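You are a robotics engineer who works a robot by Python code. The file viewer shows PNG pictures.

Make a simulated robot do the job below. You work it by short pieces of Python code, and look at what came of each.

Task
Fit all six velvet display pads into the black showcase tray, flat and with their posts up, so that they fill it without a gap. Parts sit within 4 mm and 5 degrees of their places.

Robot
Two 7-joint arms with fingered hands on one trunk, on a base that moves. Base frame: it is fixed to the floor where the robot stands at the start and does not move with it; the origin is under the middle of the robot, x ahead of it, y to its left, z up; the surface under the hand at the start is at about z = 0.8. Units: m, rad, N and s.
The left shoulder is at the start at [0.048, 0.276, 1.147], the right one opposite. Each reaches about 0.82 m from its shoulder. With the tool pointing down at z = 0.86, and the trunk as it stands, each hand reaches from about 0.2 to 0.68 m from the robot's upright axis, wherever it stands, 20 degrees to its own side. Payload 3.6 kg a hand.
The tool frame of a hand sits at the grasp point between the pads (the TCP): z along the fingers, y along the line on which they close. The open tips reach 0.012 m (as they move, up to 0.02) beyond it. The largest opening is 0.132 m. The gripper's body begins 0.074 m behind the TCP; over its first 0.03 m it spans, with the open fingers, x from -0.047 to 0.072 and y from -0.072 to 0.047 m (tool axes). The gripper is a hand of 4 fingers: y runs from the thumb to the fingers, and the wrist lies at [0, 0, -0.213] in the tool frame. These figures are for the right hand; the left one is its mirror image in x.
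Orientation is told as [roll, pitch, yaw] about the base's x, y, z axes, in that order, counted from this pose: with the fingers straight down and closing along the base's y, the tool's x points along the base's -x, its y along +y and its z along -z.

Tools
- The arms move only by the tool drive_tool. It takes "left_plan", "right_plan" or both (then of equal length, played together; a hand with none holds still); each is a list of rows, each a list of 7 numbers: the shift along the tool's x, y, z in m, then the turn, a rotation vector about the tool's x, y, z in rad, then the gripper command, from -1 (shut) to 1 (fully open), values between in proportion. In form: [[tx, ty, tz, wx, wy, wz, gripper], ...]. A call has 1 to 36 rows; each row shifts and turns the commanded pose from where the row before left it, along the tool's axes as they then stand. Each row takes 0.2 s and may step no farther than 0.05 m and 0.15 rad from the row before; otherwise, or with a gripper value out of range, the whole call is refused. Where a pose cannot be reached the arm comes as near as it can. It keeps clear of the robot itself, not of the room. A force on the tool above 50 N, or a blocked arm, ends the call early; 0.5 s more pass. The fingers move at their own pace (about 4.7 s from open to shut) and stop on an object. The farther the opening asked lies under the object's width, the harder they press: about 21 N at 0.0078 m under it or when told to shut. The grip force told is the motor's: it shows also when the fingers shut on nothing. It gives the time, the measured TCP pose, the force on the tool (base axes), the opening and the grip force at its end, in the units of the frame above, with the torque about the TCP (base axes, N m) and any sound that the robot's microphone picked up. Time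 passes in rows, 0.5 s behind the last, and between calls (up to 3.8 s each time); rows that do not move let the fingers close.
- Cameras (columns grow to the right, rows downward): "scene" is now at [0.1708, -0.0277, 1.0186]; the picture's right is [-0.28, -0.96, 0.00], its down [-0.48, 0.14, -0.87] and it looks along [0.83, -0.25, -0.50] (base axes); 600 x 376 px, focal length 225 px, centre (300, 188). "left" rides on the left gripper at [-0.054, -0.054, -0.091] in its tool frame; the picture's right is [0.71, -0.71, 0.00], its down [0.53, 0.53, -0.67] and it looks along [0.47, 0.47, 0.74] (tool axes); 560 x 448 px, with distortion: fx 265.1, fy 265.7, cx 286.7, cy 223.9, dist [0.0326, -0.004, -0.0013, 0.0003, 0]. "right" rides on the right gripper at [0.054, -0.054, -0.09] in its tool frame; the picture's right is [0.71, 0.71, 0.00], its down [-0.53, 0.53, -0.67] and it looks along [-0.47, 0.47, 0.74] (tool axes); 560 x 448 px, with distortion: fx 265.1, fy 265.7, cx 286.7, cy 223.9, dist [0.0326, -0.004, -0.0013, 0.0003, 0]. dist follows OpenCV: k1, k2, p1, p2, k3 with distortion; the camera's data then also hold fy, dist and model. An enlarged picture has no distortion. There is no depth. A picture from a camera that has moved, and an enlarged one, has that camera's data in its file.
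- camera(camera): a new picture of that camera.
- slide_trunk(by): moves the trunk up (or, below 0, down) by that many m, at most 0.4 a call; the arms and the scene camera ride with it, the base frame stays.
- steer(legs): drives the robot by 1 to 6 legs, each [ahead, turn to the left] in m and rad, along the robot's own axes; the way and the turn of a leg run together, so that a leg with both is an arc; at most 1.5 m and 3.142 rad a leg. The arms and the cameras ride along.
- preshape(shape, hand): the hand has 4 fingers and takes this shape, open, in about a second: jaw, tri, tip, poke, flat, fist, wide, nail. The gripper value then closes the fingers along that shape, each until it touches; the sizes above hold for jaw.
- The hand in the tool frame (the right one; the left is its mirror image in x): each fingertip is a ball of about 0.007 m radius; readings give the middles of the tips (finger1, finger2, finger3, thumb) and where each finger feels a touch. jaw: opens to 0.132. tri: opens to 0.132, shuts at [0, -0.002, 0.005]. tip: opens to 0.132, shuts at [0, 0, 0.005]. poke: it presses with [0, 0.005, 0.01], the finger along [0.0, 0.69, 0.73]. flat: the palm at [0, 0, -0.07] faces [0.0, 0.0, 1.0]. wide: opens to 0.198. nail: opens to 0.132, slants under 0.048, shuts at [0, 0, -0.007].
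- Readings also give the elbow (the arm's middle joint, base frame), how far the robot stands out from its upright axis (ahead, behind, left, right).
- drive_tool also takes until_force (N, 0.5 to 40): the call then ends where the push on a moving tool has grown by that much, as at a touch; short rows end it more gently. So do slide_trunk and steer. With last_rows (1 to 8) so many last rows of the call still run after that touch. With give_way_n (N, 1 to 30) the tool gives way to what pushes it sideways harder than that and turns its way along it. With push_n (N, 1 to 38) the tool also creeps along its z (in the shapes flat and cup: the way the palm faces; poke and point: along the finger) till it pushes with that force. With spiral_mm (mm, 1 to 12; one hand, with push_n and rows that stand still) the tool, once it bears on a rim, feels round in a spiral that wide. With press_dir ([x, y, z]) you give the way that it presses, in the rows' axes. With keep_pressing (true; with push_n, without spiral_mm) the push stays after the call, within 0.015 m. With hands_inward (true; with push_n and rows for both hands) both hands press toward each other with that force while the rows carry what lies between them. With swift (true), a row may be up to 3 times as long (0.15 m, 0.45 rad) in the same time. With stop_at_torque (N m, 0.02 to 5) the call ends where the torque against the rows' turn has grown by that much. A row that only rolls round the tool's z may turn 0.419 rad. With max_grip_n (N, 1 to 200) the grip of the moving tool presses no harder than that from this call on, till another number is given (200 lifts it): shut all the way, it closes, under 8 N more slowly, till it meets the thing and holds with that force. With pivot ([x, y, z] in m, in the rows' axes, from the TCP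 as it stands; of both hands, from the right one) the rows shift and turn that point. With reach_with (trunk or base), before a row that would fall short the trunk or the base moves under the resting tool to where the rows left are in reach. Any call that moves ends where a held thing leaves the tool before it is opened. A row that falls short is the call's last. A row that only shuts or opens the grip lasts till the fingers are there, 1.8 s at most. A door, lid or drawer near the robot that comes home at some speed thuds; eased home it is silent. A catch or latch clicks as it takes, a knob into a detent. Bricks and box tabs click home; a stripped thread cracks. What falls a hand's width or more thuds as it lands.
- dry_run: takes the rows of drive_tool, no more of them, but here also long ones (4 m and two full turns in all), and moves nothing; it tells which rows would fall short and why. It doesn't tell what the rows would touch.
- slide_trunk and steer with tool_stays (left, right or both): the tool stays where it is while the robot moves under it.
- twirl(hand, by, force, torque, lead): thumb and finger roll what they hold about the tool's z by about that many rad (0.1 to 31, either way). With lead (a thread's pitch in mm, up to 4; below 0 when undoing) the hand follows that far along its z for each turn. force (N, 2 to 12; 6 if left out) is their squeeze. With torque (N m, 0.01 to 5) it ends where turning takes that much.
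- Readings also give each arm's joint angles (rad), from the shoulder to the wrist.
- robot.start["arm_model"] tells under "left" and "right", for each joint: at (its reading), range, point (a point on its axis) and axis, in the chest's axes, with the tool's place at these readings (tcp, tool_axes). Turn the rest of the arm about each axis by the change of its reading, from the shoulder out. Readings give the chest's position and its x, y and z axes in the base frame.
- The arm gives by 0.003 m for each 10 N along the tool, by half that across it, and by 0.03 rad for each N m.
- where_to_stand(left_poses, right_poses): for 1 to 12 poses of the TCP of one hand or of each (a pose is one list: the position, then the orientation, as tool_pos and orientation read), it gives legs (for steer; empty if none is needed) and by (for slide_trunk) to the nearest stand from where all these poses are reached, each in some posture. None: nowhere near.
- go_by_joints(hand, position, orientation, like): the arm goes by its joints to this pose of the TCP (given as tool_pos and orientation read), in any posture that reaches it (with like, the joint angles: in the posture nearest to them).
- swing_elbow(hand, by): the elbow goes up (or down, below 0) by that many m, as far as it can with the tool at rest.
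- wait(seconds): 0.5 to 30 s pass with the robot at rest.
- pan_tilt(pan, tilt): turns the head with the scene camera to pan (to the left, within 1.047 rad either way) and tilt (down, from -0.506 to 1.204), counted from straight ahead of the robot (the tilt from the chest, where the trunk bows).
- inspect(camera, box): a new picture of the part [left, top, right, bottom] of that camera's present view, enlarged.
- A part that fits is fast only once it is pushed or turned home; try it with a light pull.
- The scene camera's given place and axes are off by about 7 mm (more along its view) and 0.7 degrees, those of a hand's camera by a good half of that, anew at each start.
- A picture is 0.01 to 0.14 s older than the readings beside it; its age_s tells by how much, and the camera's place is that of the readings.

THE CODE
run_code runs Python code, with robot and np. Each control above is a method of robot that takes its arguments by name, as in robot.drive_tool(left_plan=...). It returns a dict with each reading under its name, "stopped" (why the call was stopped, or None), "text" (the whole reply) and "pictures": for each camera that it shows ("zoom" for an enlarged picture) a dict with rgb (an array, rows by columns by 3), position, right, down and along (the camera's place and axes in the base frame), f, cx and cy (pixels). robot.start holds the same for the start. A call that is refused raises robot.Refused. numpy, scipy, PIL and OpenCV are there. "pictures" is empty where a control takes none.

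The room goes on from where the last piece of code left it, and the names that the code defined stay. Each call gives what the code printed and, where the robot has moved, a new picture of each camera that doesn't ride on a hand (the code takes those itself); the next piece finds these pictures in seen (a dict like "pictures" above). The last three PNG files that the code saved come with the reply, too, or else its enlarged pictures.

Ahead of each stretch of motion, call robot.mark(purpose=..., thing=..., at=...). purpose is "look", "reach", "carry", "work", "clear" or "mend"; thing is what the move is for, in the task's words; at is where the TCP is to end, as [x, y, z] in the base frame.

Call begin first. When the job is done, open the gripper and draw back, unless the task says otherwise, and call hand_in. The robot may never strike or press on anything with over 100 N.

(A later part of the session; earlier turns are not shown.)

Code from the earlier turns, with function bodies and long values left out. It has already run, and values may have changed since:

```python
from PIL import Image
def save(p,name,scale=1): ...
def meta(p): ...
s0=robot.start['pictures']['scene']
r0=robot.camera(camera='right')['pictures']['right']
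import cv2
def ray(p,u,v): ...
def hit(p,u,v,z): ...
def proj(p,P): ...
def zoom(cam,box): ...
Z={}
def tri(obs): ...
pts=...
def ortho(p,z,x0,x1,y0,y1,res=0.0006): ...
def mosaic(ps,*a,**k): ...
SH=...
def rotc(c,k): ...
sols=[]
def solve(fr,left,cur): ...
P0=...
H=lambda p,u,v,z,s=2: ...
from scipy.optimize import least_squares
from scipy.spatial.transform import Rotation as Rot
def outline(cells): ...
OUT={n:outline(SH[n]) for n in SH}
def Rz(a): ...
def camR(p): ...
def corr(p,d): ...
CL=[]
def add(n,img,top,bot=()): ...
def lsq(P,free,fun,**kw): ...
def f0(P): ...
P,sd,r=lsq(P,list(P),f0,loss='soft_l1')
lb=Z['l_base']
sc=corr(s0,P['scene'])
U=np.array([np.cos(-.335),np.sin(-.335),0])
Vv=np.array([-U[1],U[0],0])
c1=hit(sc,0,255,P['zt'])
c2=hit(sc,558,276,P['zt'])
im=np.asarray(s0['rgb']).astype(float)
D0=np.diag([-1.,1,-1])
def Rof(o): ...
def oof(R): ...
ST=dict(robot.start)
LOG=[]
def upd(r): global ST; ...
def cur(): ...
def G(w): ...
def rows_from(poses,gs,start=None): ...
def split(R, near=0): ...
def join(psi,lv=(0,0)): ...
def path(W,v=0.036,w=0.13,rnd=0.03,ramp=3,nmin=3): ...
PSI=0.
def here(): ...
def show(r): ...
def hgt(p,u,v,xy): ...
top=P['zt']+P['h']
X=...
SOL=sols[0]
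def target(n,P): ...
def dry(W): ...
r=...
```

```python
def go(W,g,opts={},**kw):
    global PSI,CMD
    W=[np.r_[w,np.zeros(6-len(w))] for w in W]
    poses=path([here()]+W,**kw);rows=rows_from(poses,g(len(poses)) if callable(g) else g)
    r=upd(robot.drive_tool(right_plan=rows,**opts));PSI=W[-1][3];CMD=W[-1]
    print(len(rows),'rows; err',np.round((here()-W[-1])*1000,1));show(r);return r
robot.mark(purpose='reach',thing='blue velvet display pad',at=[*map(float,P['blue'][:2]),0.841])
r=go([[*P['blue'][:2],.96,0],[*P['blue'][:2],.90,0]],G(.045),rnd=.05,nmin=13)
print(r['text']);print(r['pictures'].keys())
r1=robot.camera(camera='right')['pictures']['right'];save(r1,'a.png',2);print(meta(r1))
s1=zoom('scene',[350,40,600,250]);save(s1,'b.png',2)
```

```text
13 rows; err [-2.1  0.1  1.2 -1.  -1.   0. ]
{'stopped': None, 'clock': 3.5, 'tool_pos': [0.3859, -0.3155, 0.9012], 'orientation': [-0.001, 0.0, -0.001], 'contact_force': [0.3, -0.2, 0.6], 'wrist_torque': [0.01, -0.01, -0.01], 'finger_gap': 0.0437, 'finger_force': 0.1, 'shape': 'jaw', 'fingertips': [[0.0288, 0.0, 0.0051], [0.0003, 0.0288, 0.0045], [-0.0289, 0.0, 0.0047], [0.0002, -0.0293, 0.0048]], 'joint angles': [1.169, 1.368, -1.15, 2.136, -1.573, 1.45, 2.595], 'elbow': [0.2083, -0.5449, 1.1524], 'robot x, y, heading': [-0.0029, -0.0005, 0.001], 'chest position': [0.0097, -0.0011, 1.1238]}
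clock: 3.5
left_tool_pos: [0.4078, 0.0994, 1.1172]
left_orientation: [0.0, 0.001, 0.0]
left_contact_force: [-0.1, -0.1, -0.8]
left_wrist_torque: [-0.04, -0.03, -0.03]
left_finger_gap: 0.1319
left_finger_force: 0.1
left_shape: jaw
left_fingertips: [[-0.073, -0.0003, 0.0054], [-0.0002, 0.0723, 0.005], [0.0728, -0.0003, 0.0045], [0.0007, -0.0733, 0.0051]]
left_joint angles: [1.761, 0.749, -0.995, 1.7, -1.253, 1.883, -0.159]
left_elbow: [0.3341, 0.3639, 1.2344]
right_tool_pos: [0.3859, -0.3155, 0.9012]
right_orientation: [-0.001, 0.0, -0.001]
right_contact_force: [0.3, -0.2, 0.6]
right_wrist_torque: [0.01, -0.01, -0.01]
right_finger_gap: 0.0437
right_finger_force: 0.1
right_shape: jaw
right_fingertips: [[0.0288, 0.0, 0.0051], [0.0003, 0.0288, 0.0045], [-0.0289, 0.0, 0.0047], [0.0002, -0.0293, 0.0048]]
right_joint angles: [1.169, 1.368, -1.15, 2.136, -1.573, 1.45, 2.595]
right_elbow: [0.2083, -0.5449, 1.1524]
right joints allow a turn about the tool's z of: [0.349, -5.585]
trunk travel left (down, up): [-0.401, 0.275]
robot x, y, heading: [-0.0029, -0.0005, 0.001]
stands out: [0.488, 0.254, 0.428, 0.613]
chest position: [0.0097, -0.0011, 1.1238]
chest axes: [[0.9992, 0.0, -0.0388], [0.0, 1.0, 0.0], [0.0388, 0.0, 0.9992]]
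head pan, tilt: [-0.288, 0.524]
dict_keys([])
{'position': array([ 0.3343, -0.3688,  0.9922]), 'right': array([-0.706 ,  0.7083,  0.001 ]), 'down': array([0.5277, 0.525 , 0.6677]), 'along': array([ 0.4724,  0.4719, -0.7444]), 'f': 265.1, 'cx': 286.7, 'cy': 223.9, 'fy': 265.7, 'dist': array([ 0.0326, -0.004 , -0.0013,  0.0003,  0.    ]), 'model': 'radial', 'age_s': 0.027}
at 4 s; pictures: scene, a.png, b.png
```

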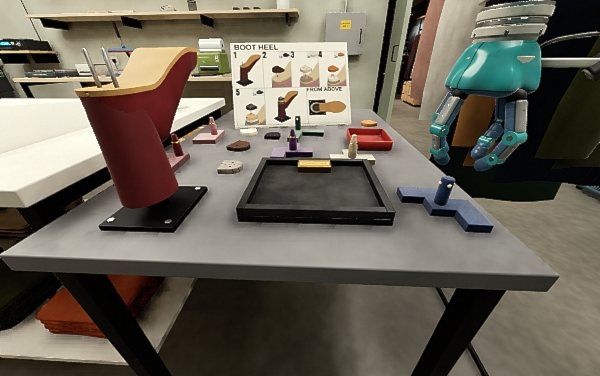

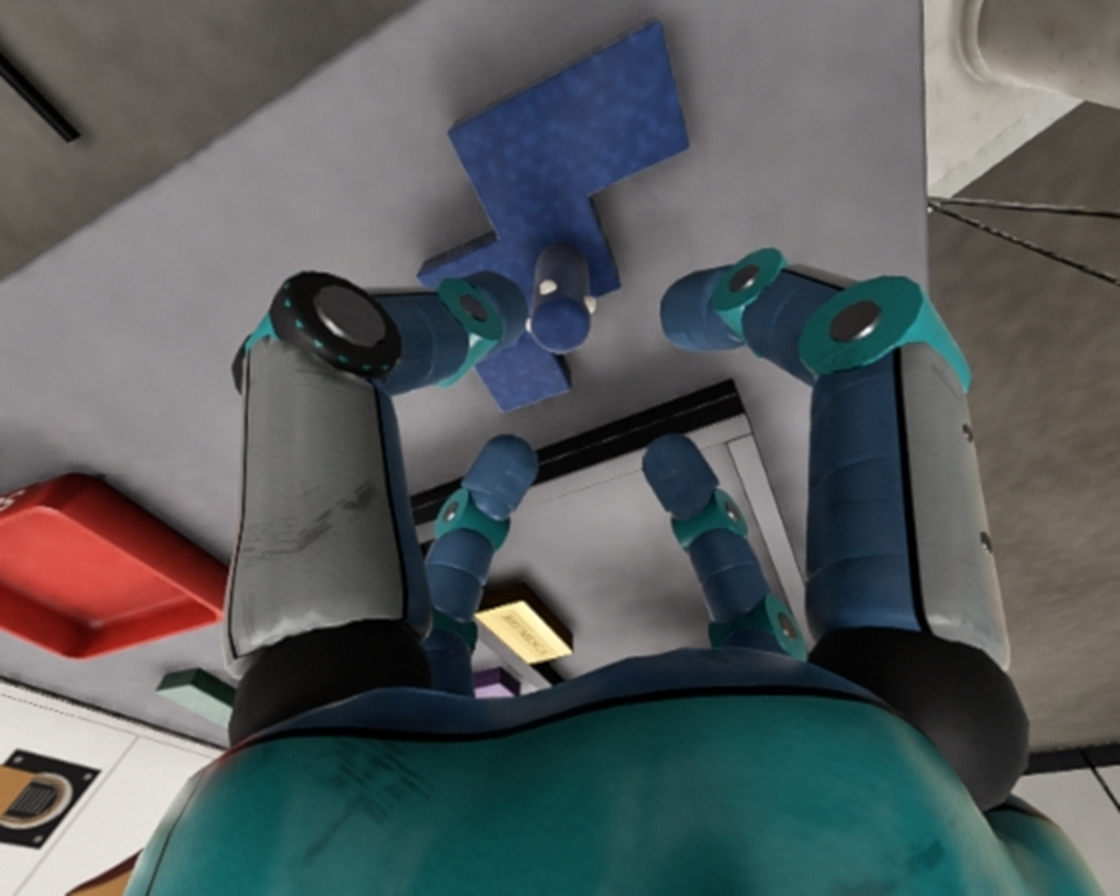

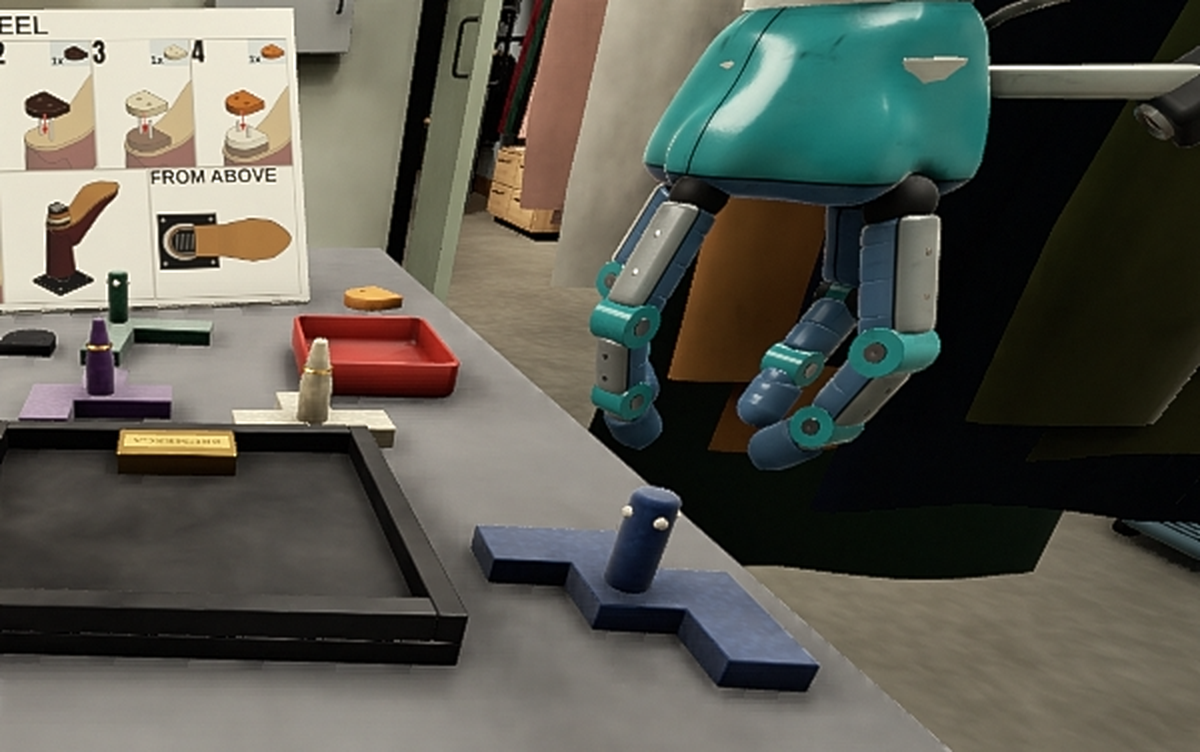

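```python
rr=robot.camera(camera='right');print(rr['text']);print(meta(rr['pictures']['right']))
print(meta(seen['scene']))
Z['r1_blue']=zoom('right',[150,0,420,216]);Z['r1_tips']=zoom('right',[200,110,400,270]);Z['r1_tray']=zoom('right',[195,175,415,351])
Z['s1_tips']=zoom('scene',[400,110,560,210])
save(Z['r1_blue'],'a.png',2);save(Z['r1_tips'],'b.png',2);save(Z['s1_tips'],'c.png',2)
print(robot.dry_run(right_plan=[[0,0,0,0,0,0,0]])['text'])
```

```text
taken
{'position': array([ 0.3343, -0.3688,  0.9922]), 'right': array([-0.706 ,  0.7083,  0.001 ]), 'down': array([0.5277, 0.525 , 0.6677]), 'along': array([ 0.4724,  0.4719, -0.7444]), 'f': 265.1, 'cx': 286.7, 'cy': 223.9, 'fy': 265.7, 'dist': array([ 0.0326, -0.004 , -0.0013,  0.0003,  0.    ]), 'model': 'radial', 'age_s': 0.027}
{'position': array([ 0.1707, -0.0277,  1.0177]), 'right': array([-0.2842, -0.9588,  0.0002]), 'down': array([-0.4801,  0.1421, -0.8656]), 'along': array([ 0.8299, -0.2461, -0.5007]), 'f': 224.6, 'cx': 300.0, 'cy': 188.0, 'age_s': 0.019}
every row is in reach
right fingertips at the last pose, as now bent (base frame): [[0.358, -0.315, 0.897], [0.387, -0.286, 0.897], [0.416, -0.315, 0.897], [0.387, -0.344, 0.897]]
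at 4 s; pictures: scene, a.png, b.png, c.png
```

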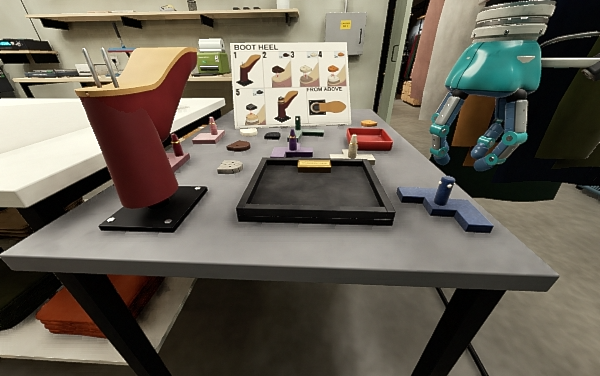

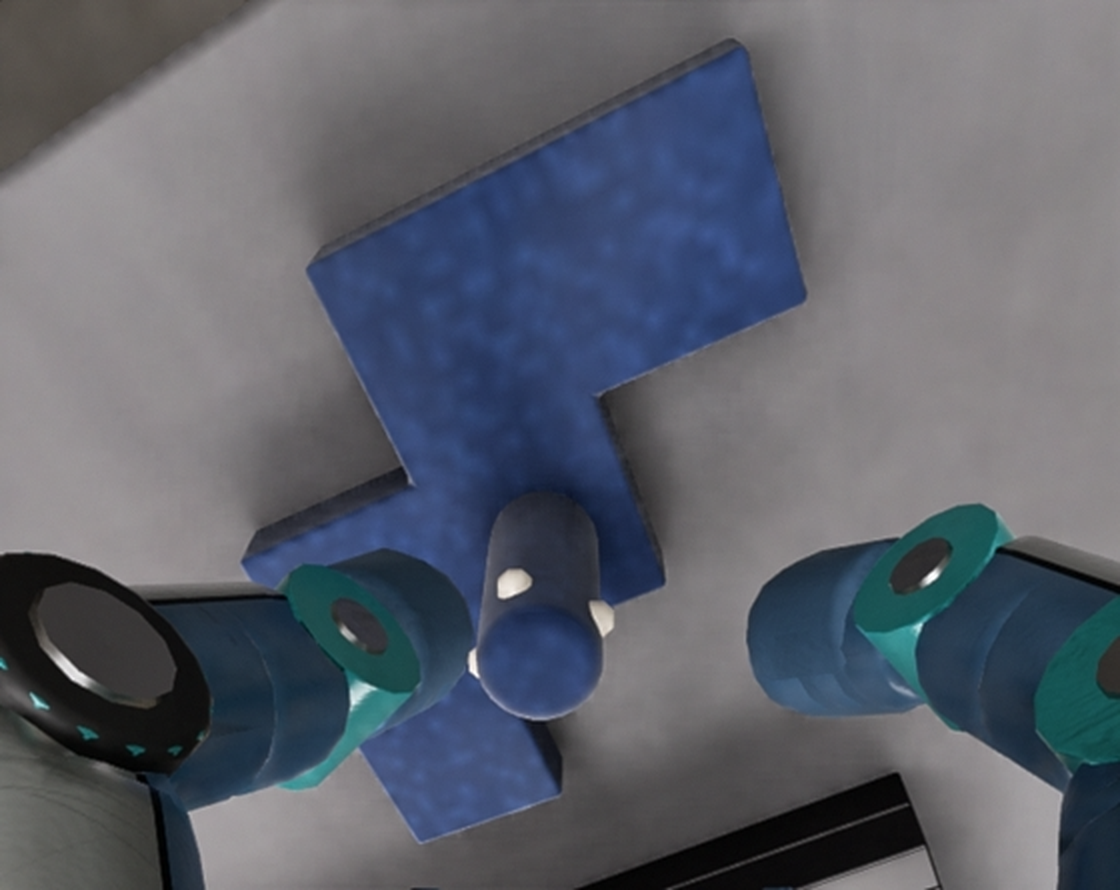

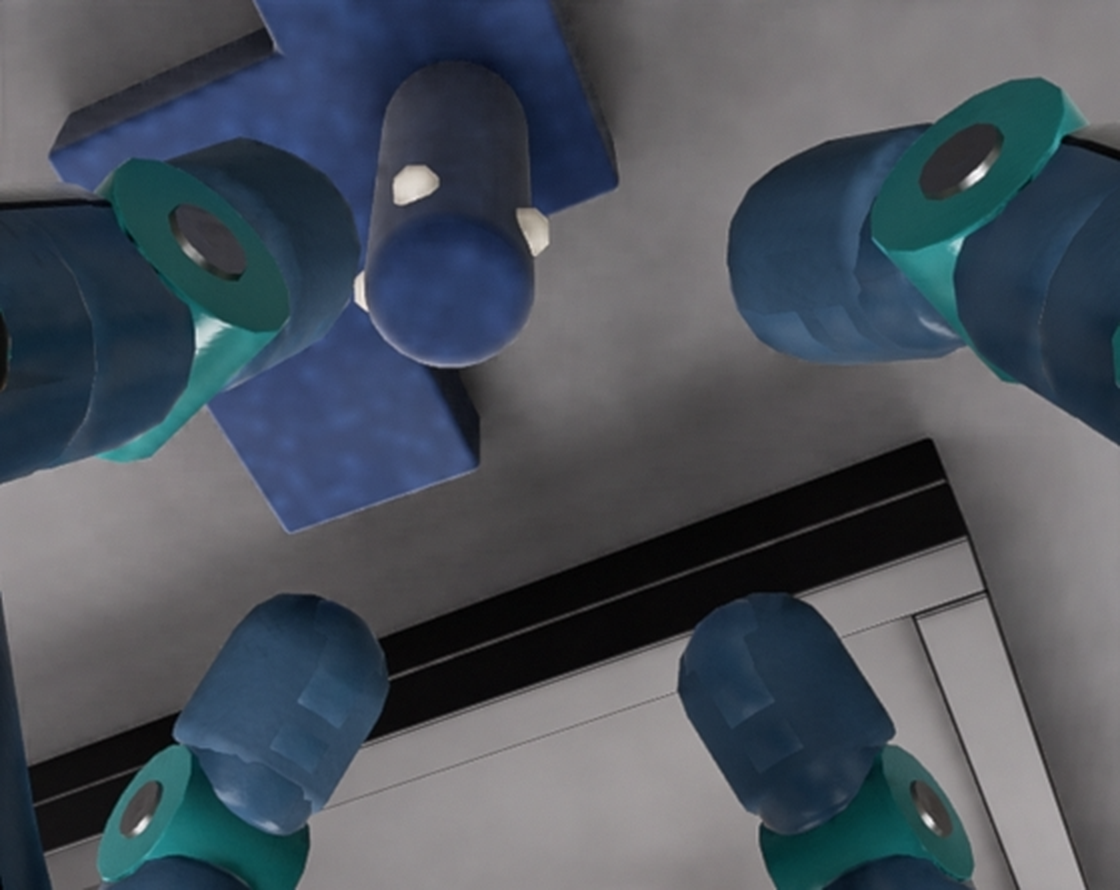

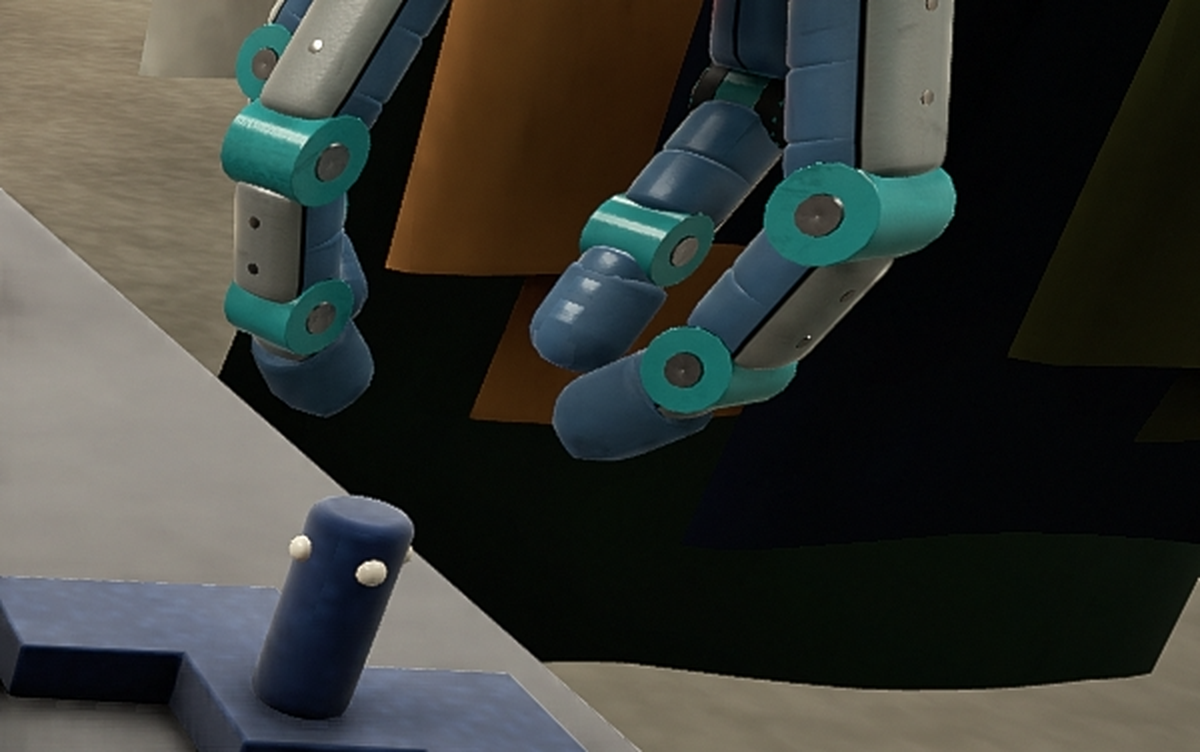

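```python
CAMT=np.array([0.0537,-0.0537,-0.0901]); CAMR=Rof([-0.001,0,-0.001]).T@camR(r0)
def toolpose(p):
    R=camR(p)@CAMR.T;return p['position']-R@CAMT,R
tp_,tR=toolpose(r1)
def onplane(p,u,v,ax,val,tp=None):
    t,R=tp or toolpose(p);d=R.T@ray(p,u/2,v/2);o=R.T@(p['position']-t);return o+d*(val-o[ax])/d[ax]
print('f1 mid,dist',onplane(r1,855,320,1,-.010),onplane(r1,744,278,1,-.009))
print('th mid,dist',onplane(r1,340,313,0,.010),onplane(r1,474,308,0,.009))
print('f2 dist',onplane(r1,452,512,0,.009),'f3 mid,dist',onplane(r1,787,628,1,-.01),onplane(r1,735,512,1,-.009))
print('open f1',onplane(r0,946,290,1,-.010),onplane(r0,925,153,1,-.009),'base',onplane(r1,915,715,1,0))
c=corr(Z['s1_tips'],P['scene']);print('scene f1',onplane(c,818,215,1,.01,(tp_,tR)),onplane(c,683,370,1,.009,(tp_,tR)))
tips=np.array(ST['right_fingertips']);print(proj(Z['r1_tips'],tp_+tips@tR.T)*2,proj(c,tp_+tips@tR.T)*2)
im=cv2.resize(np.asarray(Z['r1_tips']['rgb']).astype(np.uint8),None,fx=2,fy=2,interpolation=cv2.INTER_CUBIC)
def ball(p,X,r,n=40):
    d=X-p['position'];L=np.linalg.norm(d);d=d/L;a=np.cross(d,p['down']);a/=np.linalg.norm(a);b=np.cross(d,a);t=np.linspace(0,2*np.pi,n)
    return proj(p,X-d*r*r/L+r*np.sqrt(1-r*r/L/L)*(np.cos(t)[:,None]*a+np.sin(t)[:,None]*b))
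for t in tips: cv2.polylines(im,[np.int32(ball(corr(Z['r1_tips'],P['right']),tp_+tR@t,.007)*2)],True,(255,255,0),1)
Image.fromarray(im).save('a.png')
im=cv2.resize(np.asarray(c['rgb']).astype(np.uint8),None,fx=2,fy=2,interpolation=cv2.INTER_CUBIC)
for t in tips: cv2.polylines(im,[np.int32(ball(c,tp_+tR@t,.007)*2)],True,(255,255,0),1)
Image.fromarray(im).save('b.png')
```

```text
f1 mid,dist [ 0.0552 -0.01   -0.0353] [ 0.0471 -0.009  -0.0099]
th mid,dist [ 0.01   -0.0515 -0.0286] [ 0.009  -0.0342 -0.0019]
f2 dist [ 0.009  -0.0297 -0.0475] f3 mid,dist [ 0.0365 -0.01   -0.0658] [ 0.0346 -0.009  -0.0506]
open f1 [ 0.0629 -0.01   -0.0394] [ 0.0725 -0.009  -0.0137] base [ 0.0407 -0.     -0.0713]
scene f1 [ 0.0566  0.01   -0.037 ] [ 0.048   0.009  -0.0103]
[[765.3866 326.1086]
 [712.5613 724.4095]
 [259.735  725.4346]
 [199.7087 322.5743]] [[571.5242 407.5795]
 [295.9666 362.0373]
 [295.6802 291.6619]
 [549.629  327.1688]]
at 4 s; pictures: a.png, b.png
```

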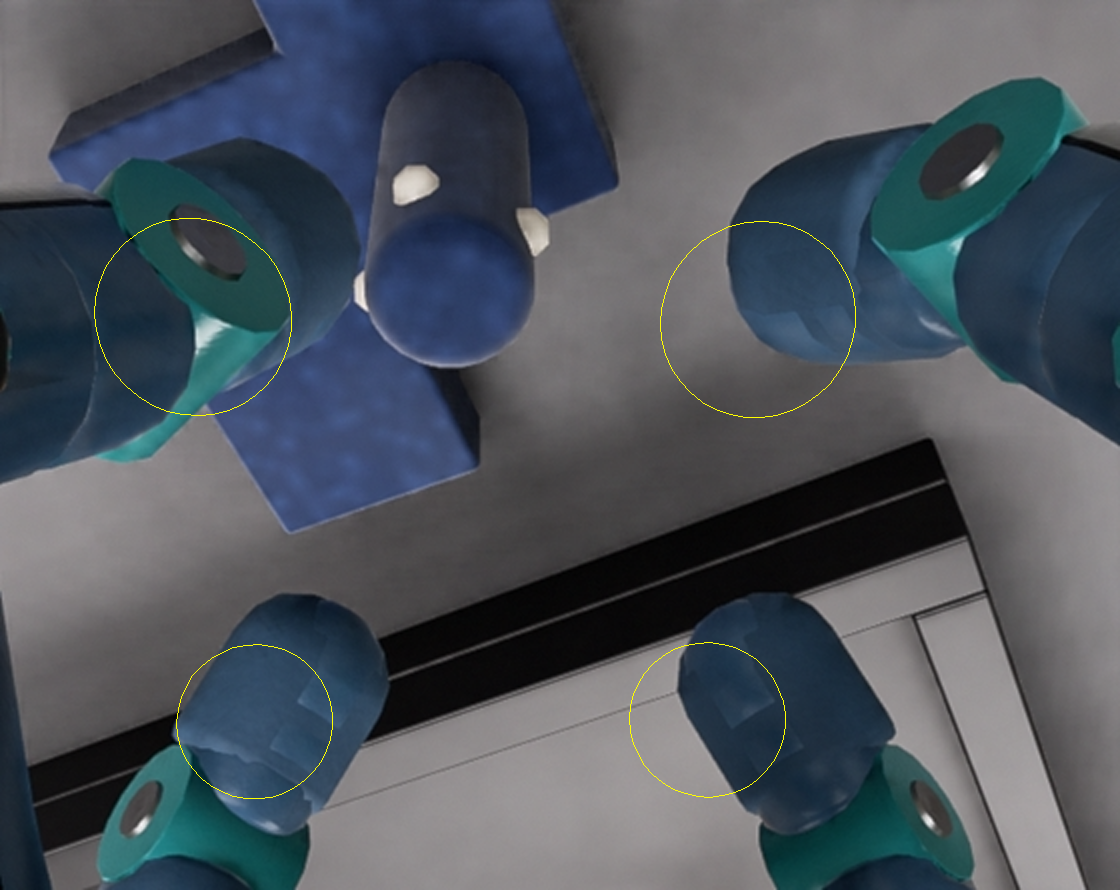

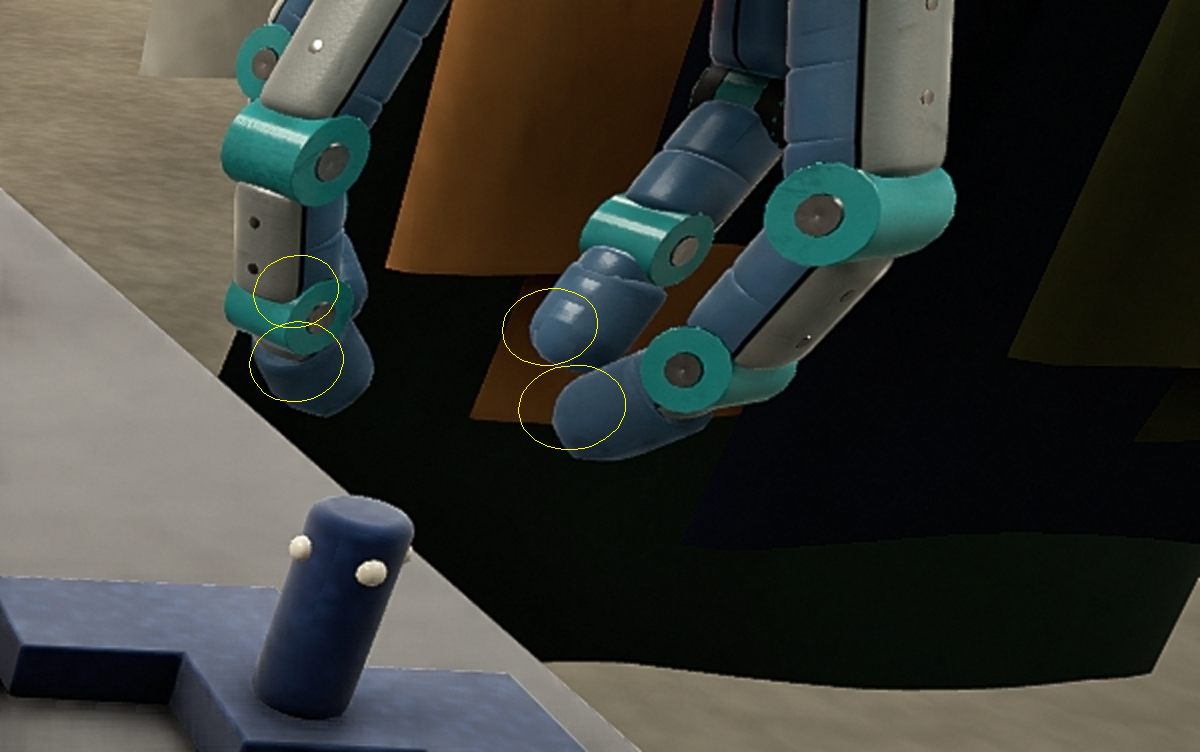

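```python
from scipy.ndimage import map_coordinates, gaussian_filter1d
P.update({'rho':.0007,'rt':.007,'gp':.0007,'hp':.0129})
RPOST={n:(.0085 if n in('blue','green') else .0095) for n in SH}; HPOST={n:(.044 if n in('blue','green') else .050) for n in SH}
def opose(P,key):
    a=P[key]
    if len(a)==6: return np.r_[a[:2],a[3]],Rot.from_rotvec([a[4],a[5],0]).as_matrix()@Rz(a[2])
    if '_in' in key:   # pose relative to the tray
        t,R=opose(P,'tray');return t+R@np.r_[a[:2],P['hf']],R@Rz(a[2])
    return np.r_[a[:2],P['zt']],Rz(a[2])
def kind(key): return key.split('_')[0]
EZ=np.array([0,0,1.])
def prism(V,z0,z1,sgn=1,bot=True,vert=True,rho=1):
    E=[];n=len(V);Nn=[]
    for i in range(n):
        d=V[(i+1)%n]-V[i];d=d/np.linalg.norm(d);Nn.append(sgn*np.array([d[1],-d[0],0]))
    for i in range(n):
        a,b=V[i],V[(i+1)%n]
        E.append([*a,z1,*b,z1,*EZ,*Nn[i],rho,0])
        if bot:E.append([*a,z0,*b,z0,*-EZ,*Nn[i],rho,1])
        if vert and sgn*np.cross(Nn[i-1],Nn[i])[2]>0:E.append([*a,z0,*a,z1,*Nn[i-1],*Nn[i],rho,2])
    return E
rect=lambda x0,x1,y0,y1:np.array([[x0,y0],[x1,y0],[x1,y1],[x0,y1]])
_gc={}
def geom(P,k):
    key=(k,)+tuple(P[q] for q in('c','g','h','cl','w','hf','hw','rho','gp','hp'))
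    if key in _gc:return _gc[key]
    c=P['c']
    if k=='tray':
        a,b=2.5*c+P['cl'],3*c+P['cl'];w=P['w'];zt=P['hf']+P['hw']
        E=prism(rect(-a-w,a+w,-b-w,b+w),0,zt,rho=P['rho'])+prism(rect(-a,a,-b,b),P['hf'],zt,sgn=-1,bot=False,rho=P['rho'])+prism(rect(1.5*c+P['gp'],a,-c+P['gp'],c-P['gp']),P['hf'],P['hf']+P['hp'],bot=False,rho=P['rho'])
    else:
        V,N=OUT[k];E=prism(V*c+N*P['g'],0,P['h'],rho=P['rho'])
    if len(_gc)>3000:_gc.clear()
    _gc[key]=np.array(E);return _gc[key]
def boxes(P,k):
    c=P['c']
    if k=='tray':
        a,b=2.5*c+P['cl'],3*c+P['cl'];w=P['w'];z=P['hf']+P['hw']
        return [([-a-w,-b-w,0],[a+w,b+w,P['hf']]),([-a-w,-b-w,0],[-a,b+w,z]),([a,-b-w,0],[a+w,b+w,z]),([-a-w,-b-w,0],[a+w,-b,z]),([-a-w,b,0],[a+w,b+w,z]),([1.5*c+P['gp'],-c+P['gp'],0],[a,c-P['gp'],z])]
    B=[];e=c/2-P['g']
    for (i,j) in SH[k]:
        for (di,dj) in((1,0),(0,1)):
            if (i+di,j+dj) in SH[k]:B.append(([i*c-e,j*c-e,0],[(i+di)*c+e,(j+dj)*c+e,P['h']]))
    return B
def fingers(t,R,r):
    mid=np.array([np.interp(r,[.015,.029,.072],[.052,.056,.063]),-.036]);dis=np.array([np.interp(r,[.015,.029,.072],[.031,.043,.070]),np.interp(r,[.015,.029,.072],[-.007,-.009,-.013])])
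    C=[]
    for d in([1,0],[0,1],[-1,0],[0,-1]):
        J=[np.r_[np.array(d)*a,z] for a,z in[(.036,-.072),mid,dis,(r,.005)]]
        for a,b,q in zip(J,J[1:],(.0125,.0125,.0100)):C.append((t+R@a,t+R@b,q))
    for a,b in[([.036,0],[0,-.036]),([.036,0],[0,.036]),([-.036,0],[0,-.036]),([-.036,0],[0,.036]),([-.036,0],[.036,0]),([0,-.036],[0,.036])]:C.append((t+R@np.r_[a,-.083],t+R@np.r_[b,-.083],.016))
    C.append((t+R@[0,0,-.115],t+R@[0,0,-.22],.045))
    return C
def segdist(o,X,a,b):
    ts=np.linspace(0,1,14)[:,None];Q=a+(b-a)*ts;D=X-o;L2=(D*D).sum(1)
    s=np.clip(((Q-o)@D.T)/L2,0,1);return np.linalg.norm(o+s[...,None]*D-Q[:,None],axis=-1).min(0)
def visible(P,vw,o,X,own):
    ok=np.ones(len(X),bool);C=list(vw['caps'](P))
    for key in vw['objs']+vw.get('occ',[]):
        t,R=opose(P,key);k=kind(key);ol=R.T@(o-t);Dl=(X-t)@R-ol;m=-.0003 if key==own else .0004
        for lo,hi in boxes(P,k):
            t0=(np.array(lo)-m-ol)/Dl;t1=(np.array(hi)+m-ol)/Dl
            a=np.minimum(t0,t1).max(1);b=np.maximum(t0,t1).min(1);ok&=~((a<b)&(a<1)&(b>0))
        if k!='tray':C.append((t+R@[0,0,P['h']+.002],t+R@[0,0,P['h']+HPOST[k]-.005],.0125))
    for a,b,r in C+STATIC:ok&=segdist(o,X,a,b)>r
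    return ok
STATIC=[(np.array([.523,.102,.85]),np.array([.523,.102,1.0]),.05)]
def vcam(P,vw):
    c=corr(vw['pic'],P[vw['cam']]);d=P[vw['st']];M=Rot.from_rotvec(d[3:]).as_matrix()
    c['position']=c['position']+d[:3]
    for k in('right','down','along'):c[k]=M@c[k]
    return c
def vtool(P,vw):   # true tool pose at a hand camera view
    t,R=toolpose(vw['pic']);d=P[vw['st']];M=Rot.from_rotvec(d[3:]).as_matrix();o=vw['pic']['position']
    return o+d[:3]+M@(t-o),M@R
def epts(P,key,o,ei,s):
    t,R=opose(P,key);E=geom(P,kind(key))[ei];A,B,n1,n2,rho=E[:,:3],E[:,3:6],E[:,6:9],E[:,9:12],E[:,12:13]
    X=A+(B-A)*s[:,None];v=R.T@(o-t)-X;v/=np.linalg.norm(v,axis=1)[:,None];f1=(v*n1).sum(1);f2=(v*n2).sum(1)
    m=np.cross(B-A,v);m/=np.linalg.norm(m,axis=1)[:,None];m*=np.sign((m*(n1+n2)).sum(1))[:,None]
    m=np.where(((f1>0)&(f2>0))[:,None],(n1+n2)*.7071,m)
    return t+(X+rho*(m-n1-n2))@R.T,f1,f2,(B-A)@R.T
def match(P,vw,rng,keys=None):
    c=vcam(P,vw);o=c['position']
    if 'img' not in vw: vw['img']=cv2.GaussianBlur(16*np.sqrt(np.asarray(c['rgb']).astype(np.float32)+4),(0,0),.6)
    img=vw['img'];Hh,Ww=img.shape[:2];M=vw.setdefault('M',{})
    for key in vw['objs']:
        if keys and key not in keys:continue
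        M.pop(key,None)
        E=geom(P,kind(key));ei=[];s=[]
        for i,e in enumerate(E):
            L=np.linalg.norm(e[3:6]-e[:3]);n=max(2,int(L/(.005 if kind(key)=='tray' else .003)));ei+=[i]*n;s+=list(np.linspace(.003/L,1-.003/L,n))
        ei=np.array(ei);s=np.array(s);X,f1,f2,D=epts(P,key,o,ei,s);zc=(X-o)@c['along']
        ok=(np.maximum(f1,f2)>.02)&(zc>.03)
        ok&=~((E[ei,13]==1)&(f2<.12))&~((E[ei,13]==0)&(f2>-.01)&(f2<.12))&~((E[ei,13]==2)&(np.minimum(f1,f2)>-.02))
        ei,s,X,D,zc=ei[ok],s[ok],X[ok],D[ok],zc[ok]
        if not len(X):continue
        uv=proj(c,X);ok=(uv[:,0]>8)&(uv[:,0]<Ww-8)&(uv[:,1]>8)&(uv[:,1]<Hh-8)
        if not ok.any():continue
        ok[ok]=visible(P,vw,o,X[ok],key)
        ei,s,X,D,uv,zc=ei[ok],s[ok],X[ok],D[ok],uv[ok],zc[ok]
        if len(X)<3:continue
        T_=proj(c,X+D*1e-3)-uv;T_/=np.linalg.norm(T_,axis=1)[:,None];N=np.stack([-T_[:,1],T_[:,0]],1)
        px=c['f']/zc;rp=np.maximum(rng*px,1.6);k=np.arange(-np.ceil(rp.max())-3,np.ceil(rp.max())+3.01,.25)
        Q=uv[:,None,None]+N[:,None,None]*k[None,:,None,None]+T_[:,None,None]*np.arange(-3,4)[None,None,:,None]-.5
        pr=np.stack([map_coordinates(img[...,ch],[Q[...,1],Q[...,0]],order=1,mode='nearest').mean(-1) for ch in range(3)],-1)
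        g=gaussian_filter1d(pr,2.5,axis=1,order=1)*4;gm=g.mean(-1);g=np.sqrt(gm**2+4*((g-gm[...,None])**2).mean(-1))
        pk=np.zeros_like(g,bool);pk[:,1:-1]=(g[:,1:-1]>=g[:,:-2])&(g[:,1:-1]>g[:,2:])
        sc=g*pk*(np.abs(k)<=rp[:,None])*np.exp(-.5*(k/rp[:,None])**2);j=sc.argmax(1);ok=sc.max(1)>1.8
        if ok.sum()<3:continue
        sig=np.hypot(.35,.00025*px)*np.where(E[ei,13]==1,1.8,1)*1.5
        M[key]=dict(ei=ei[ok],s=s[ok],uv=(uv+N*k[j][:,None])[ok],N=N[ok],sig=sig[ok],px=px[ok])
def vres(P,vw):
    c=vcam(P,vw);r=[np.zeros(0)]
    for key,m in vw.get('M',{}).items():
        X=epts(P,key,c['position'],m['ei'],m['s'])[0];r.append(((proj(c,X)-m['uv'])*m['N']).sum(1)/m['sig'])
    for tip,L,ref in vw.get('tips',[]):
        t,R=vtool(P,ref);X=t+R@tip-c['position']
        r.append(np.array([np.linalg.norm(np.cross(X,ray(c,(u+.5)/2,(v+.5)/2)))-P['rt'] for u,v in L])/.0006)
    for key,v,tb,uv in vw.get('clicks',[]):
        V,N=OUT[kind(key)];i=np.argmin(np.abs(V-v).sum(1));t,R=opose(P,key)
        r.append((proj(c,t+R@np.r_[V[i]*P['c']+N[i]*P['g'],tb*P['h']])-(np.array(uv)+.5)/2)/1.5)
    return np.concatenate(r)
PRI={'scene':(np.zeros(6),np.array([.004,.004,.006,.008,.008,.008])),'right':(np.zeros(6),np.array([.003,.003,.004,.005,.005,.005])),'rt':(.007,.0005),'rho':(.0007,.0002)}
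VW={}
def addview(name,pic,cam,st,objs,tipr=.029,ref=None,occ=()):
    if st not in P: P[st]=np.zeros(6);PRI[st]=(np.zeros(6),np.array([.0007]*3+[.0012]*3))
    vw=dict(pic=pic,cam=cam,st=st,objs=list(objs),occ=list(occ),name=name)
    rf=vw if cam=='right' else ref
    vw['caps']=(lambda P:fingers(*vtool(P,rf),tipr)) if rf is not None else (lambda P:[])
    VW[name]=vw;return vw
GEO=['c','g','h','zt','cl','w','hf','hw','gp','hp','rt']
def deps(vw): return set(GEO+['rho',vw['cam'],vw['st'],'tray']+vw['objs']+[t[2]['st'] for t in vw.get('tips',[])])
def solve_(views,free,it=4):
    idx={};n=0
    for k in free: idx[k]=slice(n,n+np.size(P[k]));n+=np.size(P[k])
    for _ in range(it):
        A=np.eye(n)*1e-2;b=np.zeros(n);allr=[]
        for vw in views:
            r=vres(P,vw)
            if not len(r):continue
            allr.append(r);J=np.zeros((len(r),n));dp=deps(vw)
            for k in free:
                if k not in dp:continue
                for j in range(np.size(P[k])):
                    Q=dict(P)
                    if np.ndim(P[k]):Q[k]=P[k].copy();Q[k][j]+=1e-6
                    else:Q[k]=P[k]+1e-6
                    d=(vres(Q,vw)-r)/1e-6;J[:,idx[k].start+j]=np.where(np.abs(d)<4e4,d,0)
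            w=1/(1+(r/max(1.,1.5*np.median(np.abs(r))))**2);A+=J.T@(J*w[:,None]);b-=J.T@(w*r)
        for k in free:
            if k in PRI:
                m,s=PRI[k];i=np.arange(n)[idx[k]];A[i,i]+=1/np.square(s);b[i]-=(P[k]-m)/np.square(s)
        x=np.linalg.solve(A,b)
        for k in free:P[k]=P[k]+(x[idx[k]] if np.ndim(P[k]) else float(x[idx[k]][0]))
    sd=np.sqrt(np.diag(np.linalg.inv(A)));r=np.concatenate(allr)
    return {k:sd[idx[k]] for k in free},np.median(np.abs(r)),len(r)
def fit(views,free,rngs,rematch=None,it=3,pr=True):
    for rng in rngs:
        for vw in (views if rematch is None else rematch):match(P,vw,rng)
        sd,m,n=solve_(views,free,it)
    if pr:
        for k in free:print(k,np.round(np.array(P[k])*1000,2),'+-',np.round(sd[k]*1000,2))
    print('median res',round(m,3),n);return sd
def draw(vw,name,S=2,extra=()):
    c=vcam(P,vw);im=cv2.resize(np.asarray(c['rgb']).astype(np.uint8),None,fx=S,fy=S,interpolation=cv2.INTER_CUBIC)
    for key in list(vw['objs'])+list(extra):
        E=geom(P,kind(key));ei=np.concatenate([[i]*max(3,int(np.linalg.norm(e[3:6]-e[:3])/.0012)) for i,e in enumerate(E)]);s=np.concatenate([np.linspace(0,1,(ei==i).sum()) for i in range(len(E))])
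        X,f1,f2,_=epts(P,key,c['position'],ei,s);ok=(np.maximum(f1,f2)>0)&((X-c['position'])@c['along']>.03)&visible(P,vw,c['position'],X,key)
        for u,v in proj(c,X[ok])*S:
            if 0<=u<im.shape[1] and 0<=v<im.shape[0]:im[int(v),int(u)]=(0,255,0)
    for m in vw.get('M',{}).values():
        for u,v in m['uv']*S:cv2.circle(im,(int(u),int(v)),1,(255,0,0),-1)
    Image.fromarray(im).save(name)
ALL=['tray']+list(SH)
for k in['s_tray','s_far','s_left','s_blue']:addview(k,Z[k],'scene','st_s0',ALL)
for k in['r_tray','r_red','r_pink','r_purple','r_beige']:addview(k,Z[k],'right','st_r0',ALL,tipr=.072)
for k in['r1_blue','r1_tips','r1_tray']:addview(k,Z[k],'right','st_r1',['tray','blue'])
ref=VW['r1_tips'];addview('s1_tips',Z['s1_tips'],'scene','st_s1',['blue'],ref=ref)
ref['tips']=[(tips[0],[(727,250),(733,218),(750,185),(738,300),(762,340)],ref),(tips[3],[(359,250),(350,205),(328,175),(290,150),(352,295),(322,340)],ref),(tips[1],[(679,670),(692,632),(720,605),(755,593),(795,597),(680,695)],ref),(tips[2],[(388,675),(380,638),(350,608),(315,595),(280,596),(250,612)],ref)]
VW['s1_tips']['tips']=[(tips[0],[(553,415),(560,390),(560,440),(578,458),(600,461)],ref),(tips[3],[(530,328),(535,348),(555,364),(580,371),(538,306)],ref),(tips[1],[(326,417),(352,405),(372,375),(295,408)],ref)]
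for n,img,v,t,uv in CL:
    if img in VW:VW[img].setdefault('clicks',[]).append((n,v,t,uv))
VW['r1_blue']['clicks']=[('blue',v,1,uv) for v,uv in[((-1.5,-1.5),(747,48)),((-1.5,-.5),(807,298)),((-.5,-.5),(597,396)),((-.5,.5),(664,584)),((.5,-1.5),(306,268)),((.5,-.5),(414,486)),((1.5,-.5),(241,562)),((1.5,1.5),(420,843)),((.5,1.5),(560,793))]]
for k in['s_tray','r_tray','s1_tips']:match(P,VW[k],.002)
FREE=GEO+['scene','right']+ALL+[k for k in P if k.startswith('st_')]
import time;t0=time.time()
print(solve_(list(VW.values()),FREE,8)[1:])
fit(list(VW.values()),FREE,[.003,.0015,.001]);print(time.time()-t0)
draw(VW['r1_blue'],'a.png');draw(VW['r_tray'],'b.png');draw(VW['s_tray'],'c.png')
```

```text
(np.float64(0.2077207345318645), 1466)
c 33.51 +- [0.14]
g 0.71 +- [0.03]
h 13.47 +- [0.08]
zt 802.97 +- [0.96]
cl 0.59 +- [0.08]
w 11.83 +- [0.06]
hf -257.68 +- [5747.88]
hw 282.86 +- [5747.88]
gp 0.42 +- [0.06]
hp 282.77 +- [5747.88]
rt 7.22 +- [0.15]
scene [ 0.83  1.35  7.39  3.55 -7.44  5.52] +- [1.34 0.96 1.44 1.09 2.96 1.91]
right [-4.7   5.61 -0.58  5.38  2.51 -0.76] +- [0.32 0.3  0.67 1.15 2.39 2.52]
tray [ 510.53 -153.06 -338.32] +- [0.8  0.82 3.28]
blue [ 394.75 -318.38 -386.46] +- [0.59 0.6  3.38]
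purple [ 697.16 -162.82 -342.93] +- [1.38 1.21 3.52]
green [ 865.29 -224.08 -467.49] +- [2.02 1.66 4.49]
beige [ 607.81 -279.55 -309.54] +- [1.02 0.88 3.8 ]
pink [ 896.45   31.15 -269.88] +- [2.33 2.15 4.  ]
red [ 741.32  106.16 -286.01] +- [1.92 2.02 3.89]
st_s0 [ 0.1  -0.23 -0.14  0.61 -0.41 -0.18] +- [0.59 0.59 0.59 1.05 1.06 1.09]
st_r0 [ 0.95 -0.06 -0.4   0.36 -0.19 -1.4 ] +- [0.54 0.55 0.64 1.08 1.06 0.96]
st_r1 [-1.01  0.1   0.48 -0.62  0.51  1.63] +- [0.54 0.55 0.64 1.1  1.07 0.95]
st_s1 [-0.05  0.19  0.06 -0.45  0.28  0.26] +- [0.6  0.6  0.59 1.06 1.07 1.09]
median res 0.254 3142
8.625945806503296
at 4 s; pictures: a.png, b.png, c.png
```

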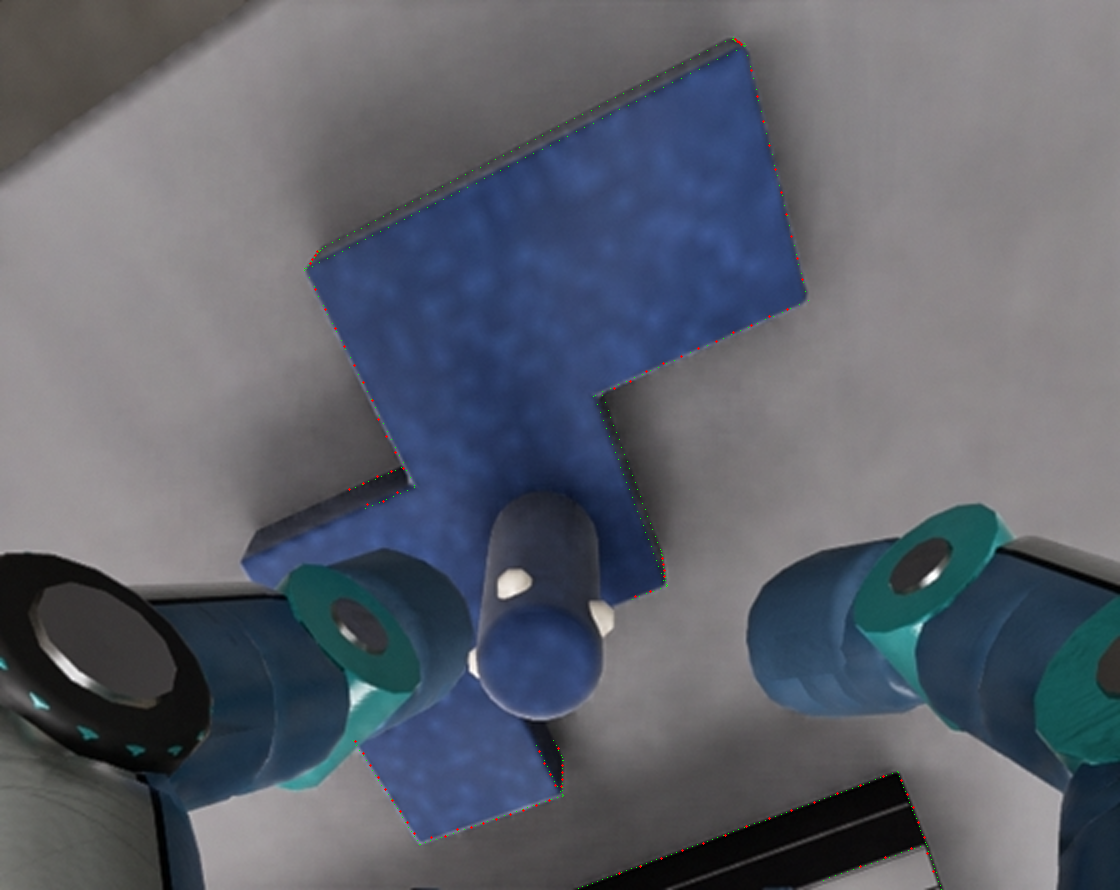

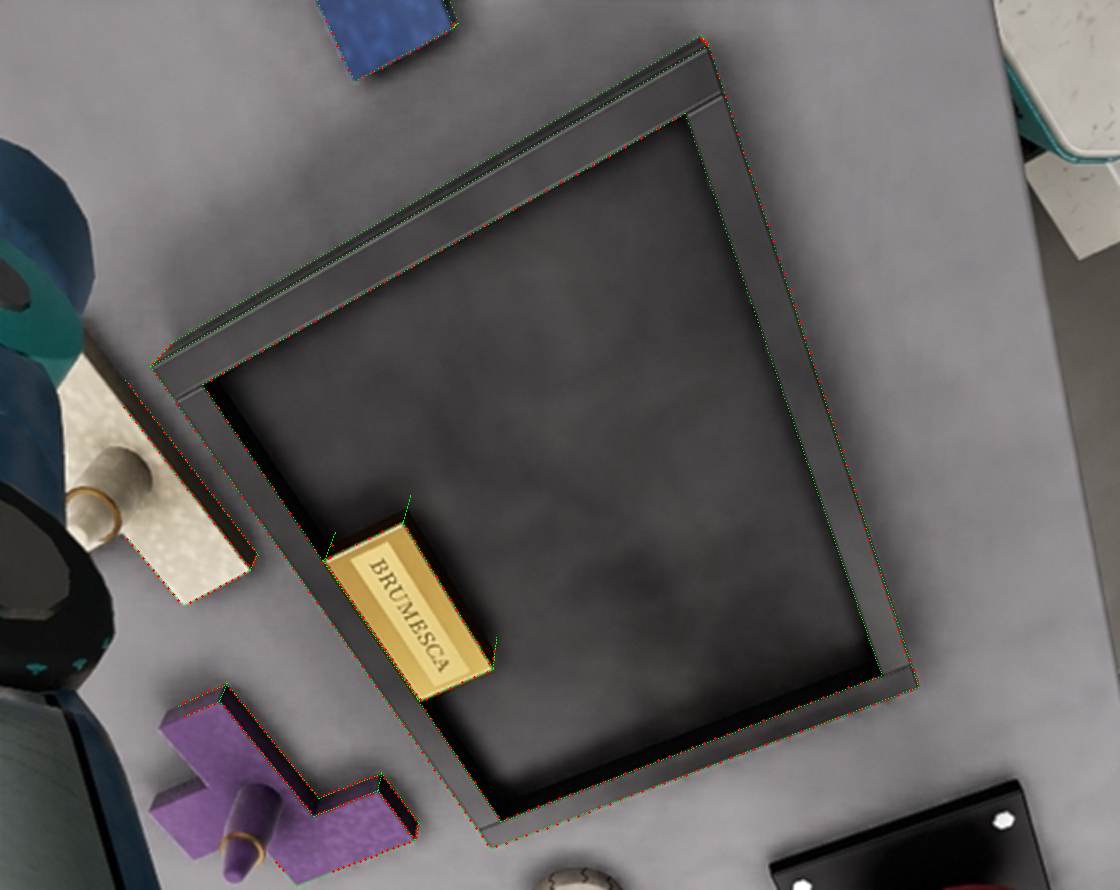

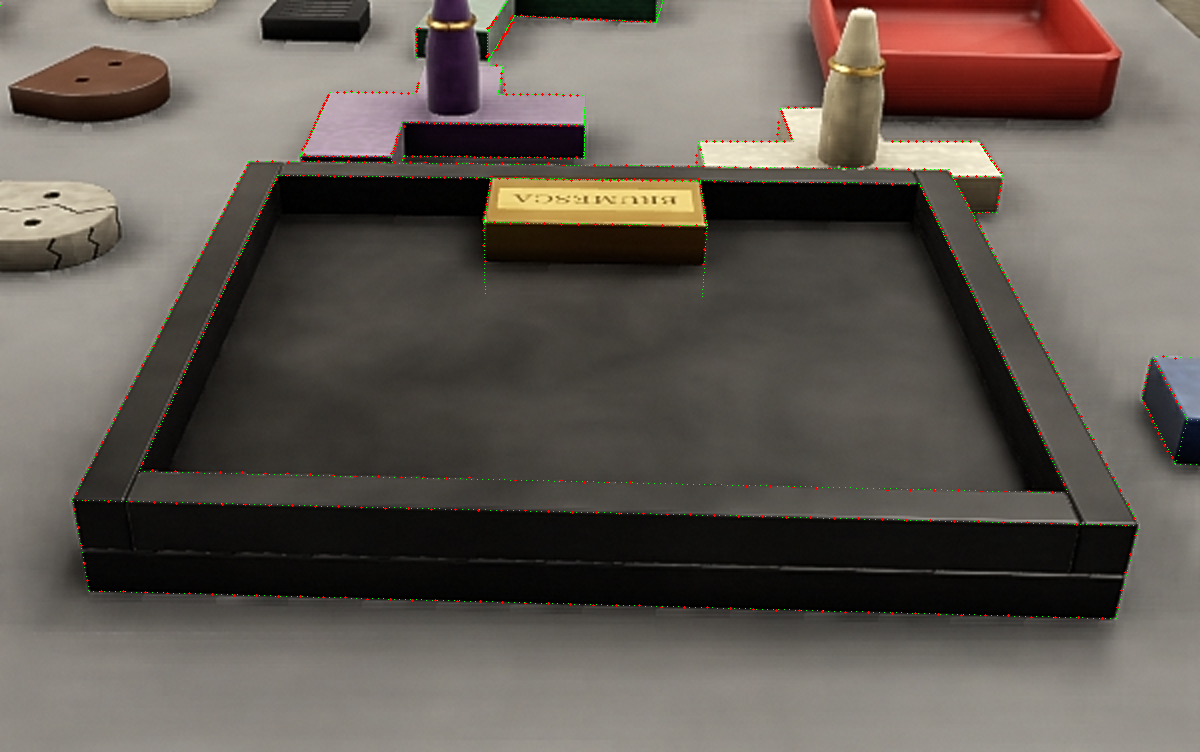

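```python
P['hf']=.012;P['hw']=.0132;P['hp']=.0131;GEO.remove('hf');FREE.remove('hf')
fit(list(VW.values()),FREE,[.001],pr=False)
def w6(tR):
    psi,lv=split(tR[1],PSI);return np.r_[tR[0],psi,lv]
def go(W,g,opts={},frm=None,pre=(),post=(),**kw):
    global PSI,CMD
    W=[np.r_[w,np.zeros(6-len(w))] for w in W];s=here() if frm is None else frm
    poses=path([s]+W,**kw);rows=rows_from(poses,g(len(poses)) if callable(g) else g,start=(s[:3],join(s[3],s[4:])))
    rows=[[0.]*6+[float(x)] for x in pre]+rows+[[0.]*6+[float(x)] for x in post]
    r=upd(robot.drive_tool(right_plan=rows,**opts));PSI=W[-1][3];CMD=W[-1]
    print(len(rows),'rows; err',np.round((here()-W[-1])*1000,1));show(r);return r
def show(r): print('\n'.join(l for l in r['text'].split('\n') if not l.startswith(('left','chest axes','head','stands','trunk','right_shape'))))
s=w6(vtool(P,VW['r1_blue']));print(s,P['blue'])
tg=[*P['blue'][:2],P['zt']+P['h']+.025]
robot.mark(purpose='reach',thing='blue velvet display pad',at=list(map(float,tg)))
r=go([[*tg[:2],.875,0],[*tg,0]],G(.045),opts=dict(max_grip_n=14),frm=s,post=[-1,-1],v=.02,ramp=2)
def snap(name='a.png'):
    p=robot.camera(camera='right')['pictures']['right'];save(p,name,2);print('cam-derived tool',np.round(w6(toolpose(p)),4),'vs cmd',np.round((w6(toolpose(p))-CMD)*1000,1));return p
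r2=snap();save(zoom('scene',[380,140,540,240]),'b.png',2)
```

```text
median res 0.261 3135
[ 0.3869 -0.3151  0.9025 -0.     -0.0011  0.0007] [ 0.3947 -0.3184 -0.3865]
8 rows; err [ 0.5  0.2 -0.7 -1.  -1.   0. ]
clock: 7.4
right_tool_pos: [0.3952, -0.3182, 0.8407]
right_orientation: [-0.001, 0.0, -0.001]
right_contact_force: [-0.8, 0.1, 0.3]
right_mean force: [0.17, 0.18, 0.05]
right_wrist_torque: [0.01, -0.01, 0.04]
right_finger_gap: 0.0097
right_finger_force: 13.3
right_fingertips: [[0.013, 0.0005, 0.0057], [-0.0007, 0.0152, 0.0059], [-0.0126, -0.0001, 0.0049], [0.0002, -0.0103, 0.0058]]
right_touch: [[0.0087, -0.0002, 0.005], [-0.0005, 0.011, 0.0059], [-0.0076, 0.0012, 0.0053], [-0.0002, -0.006, 0.0054]]
right_joint angles: [1.066, 1.295, -1.208, 2.061, -1.709, 1.361, 2.574]
right_elbow: [0.2207, -0.5406, 1.1211]
right joints allow a turn about the tool's z of: [0.349, -5.585]
robot x, y, heading: [-0.0029, -0.0005, 0.001]
chest position: [0.0097, -0.0012, 1.1238]
cam-derived tool [ 0.3944 -0.3191  0.8388  0.0003 -0.0011  0.0015] vs cmd [-0.4 -0.7 -2.7  0.3 -1.1  1.5]
at 7 s; pictures: scene, a.png, b.png
```

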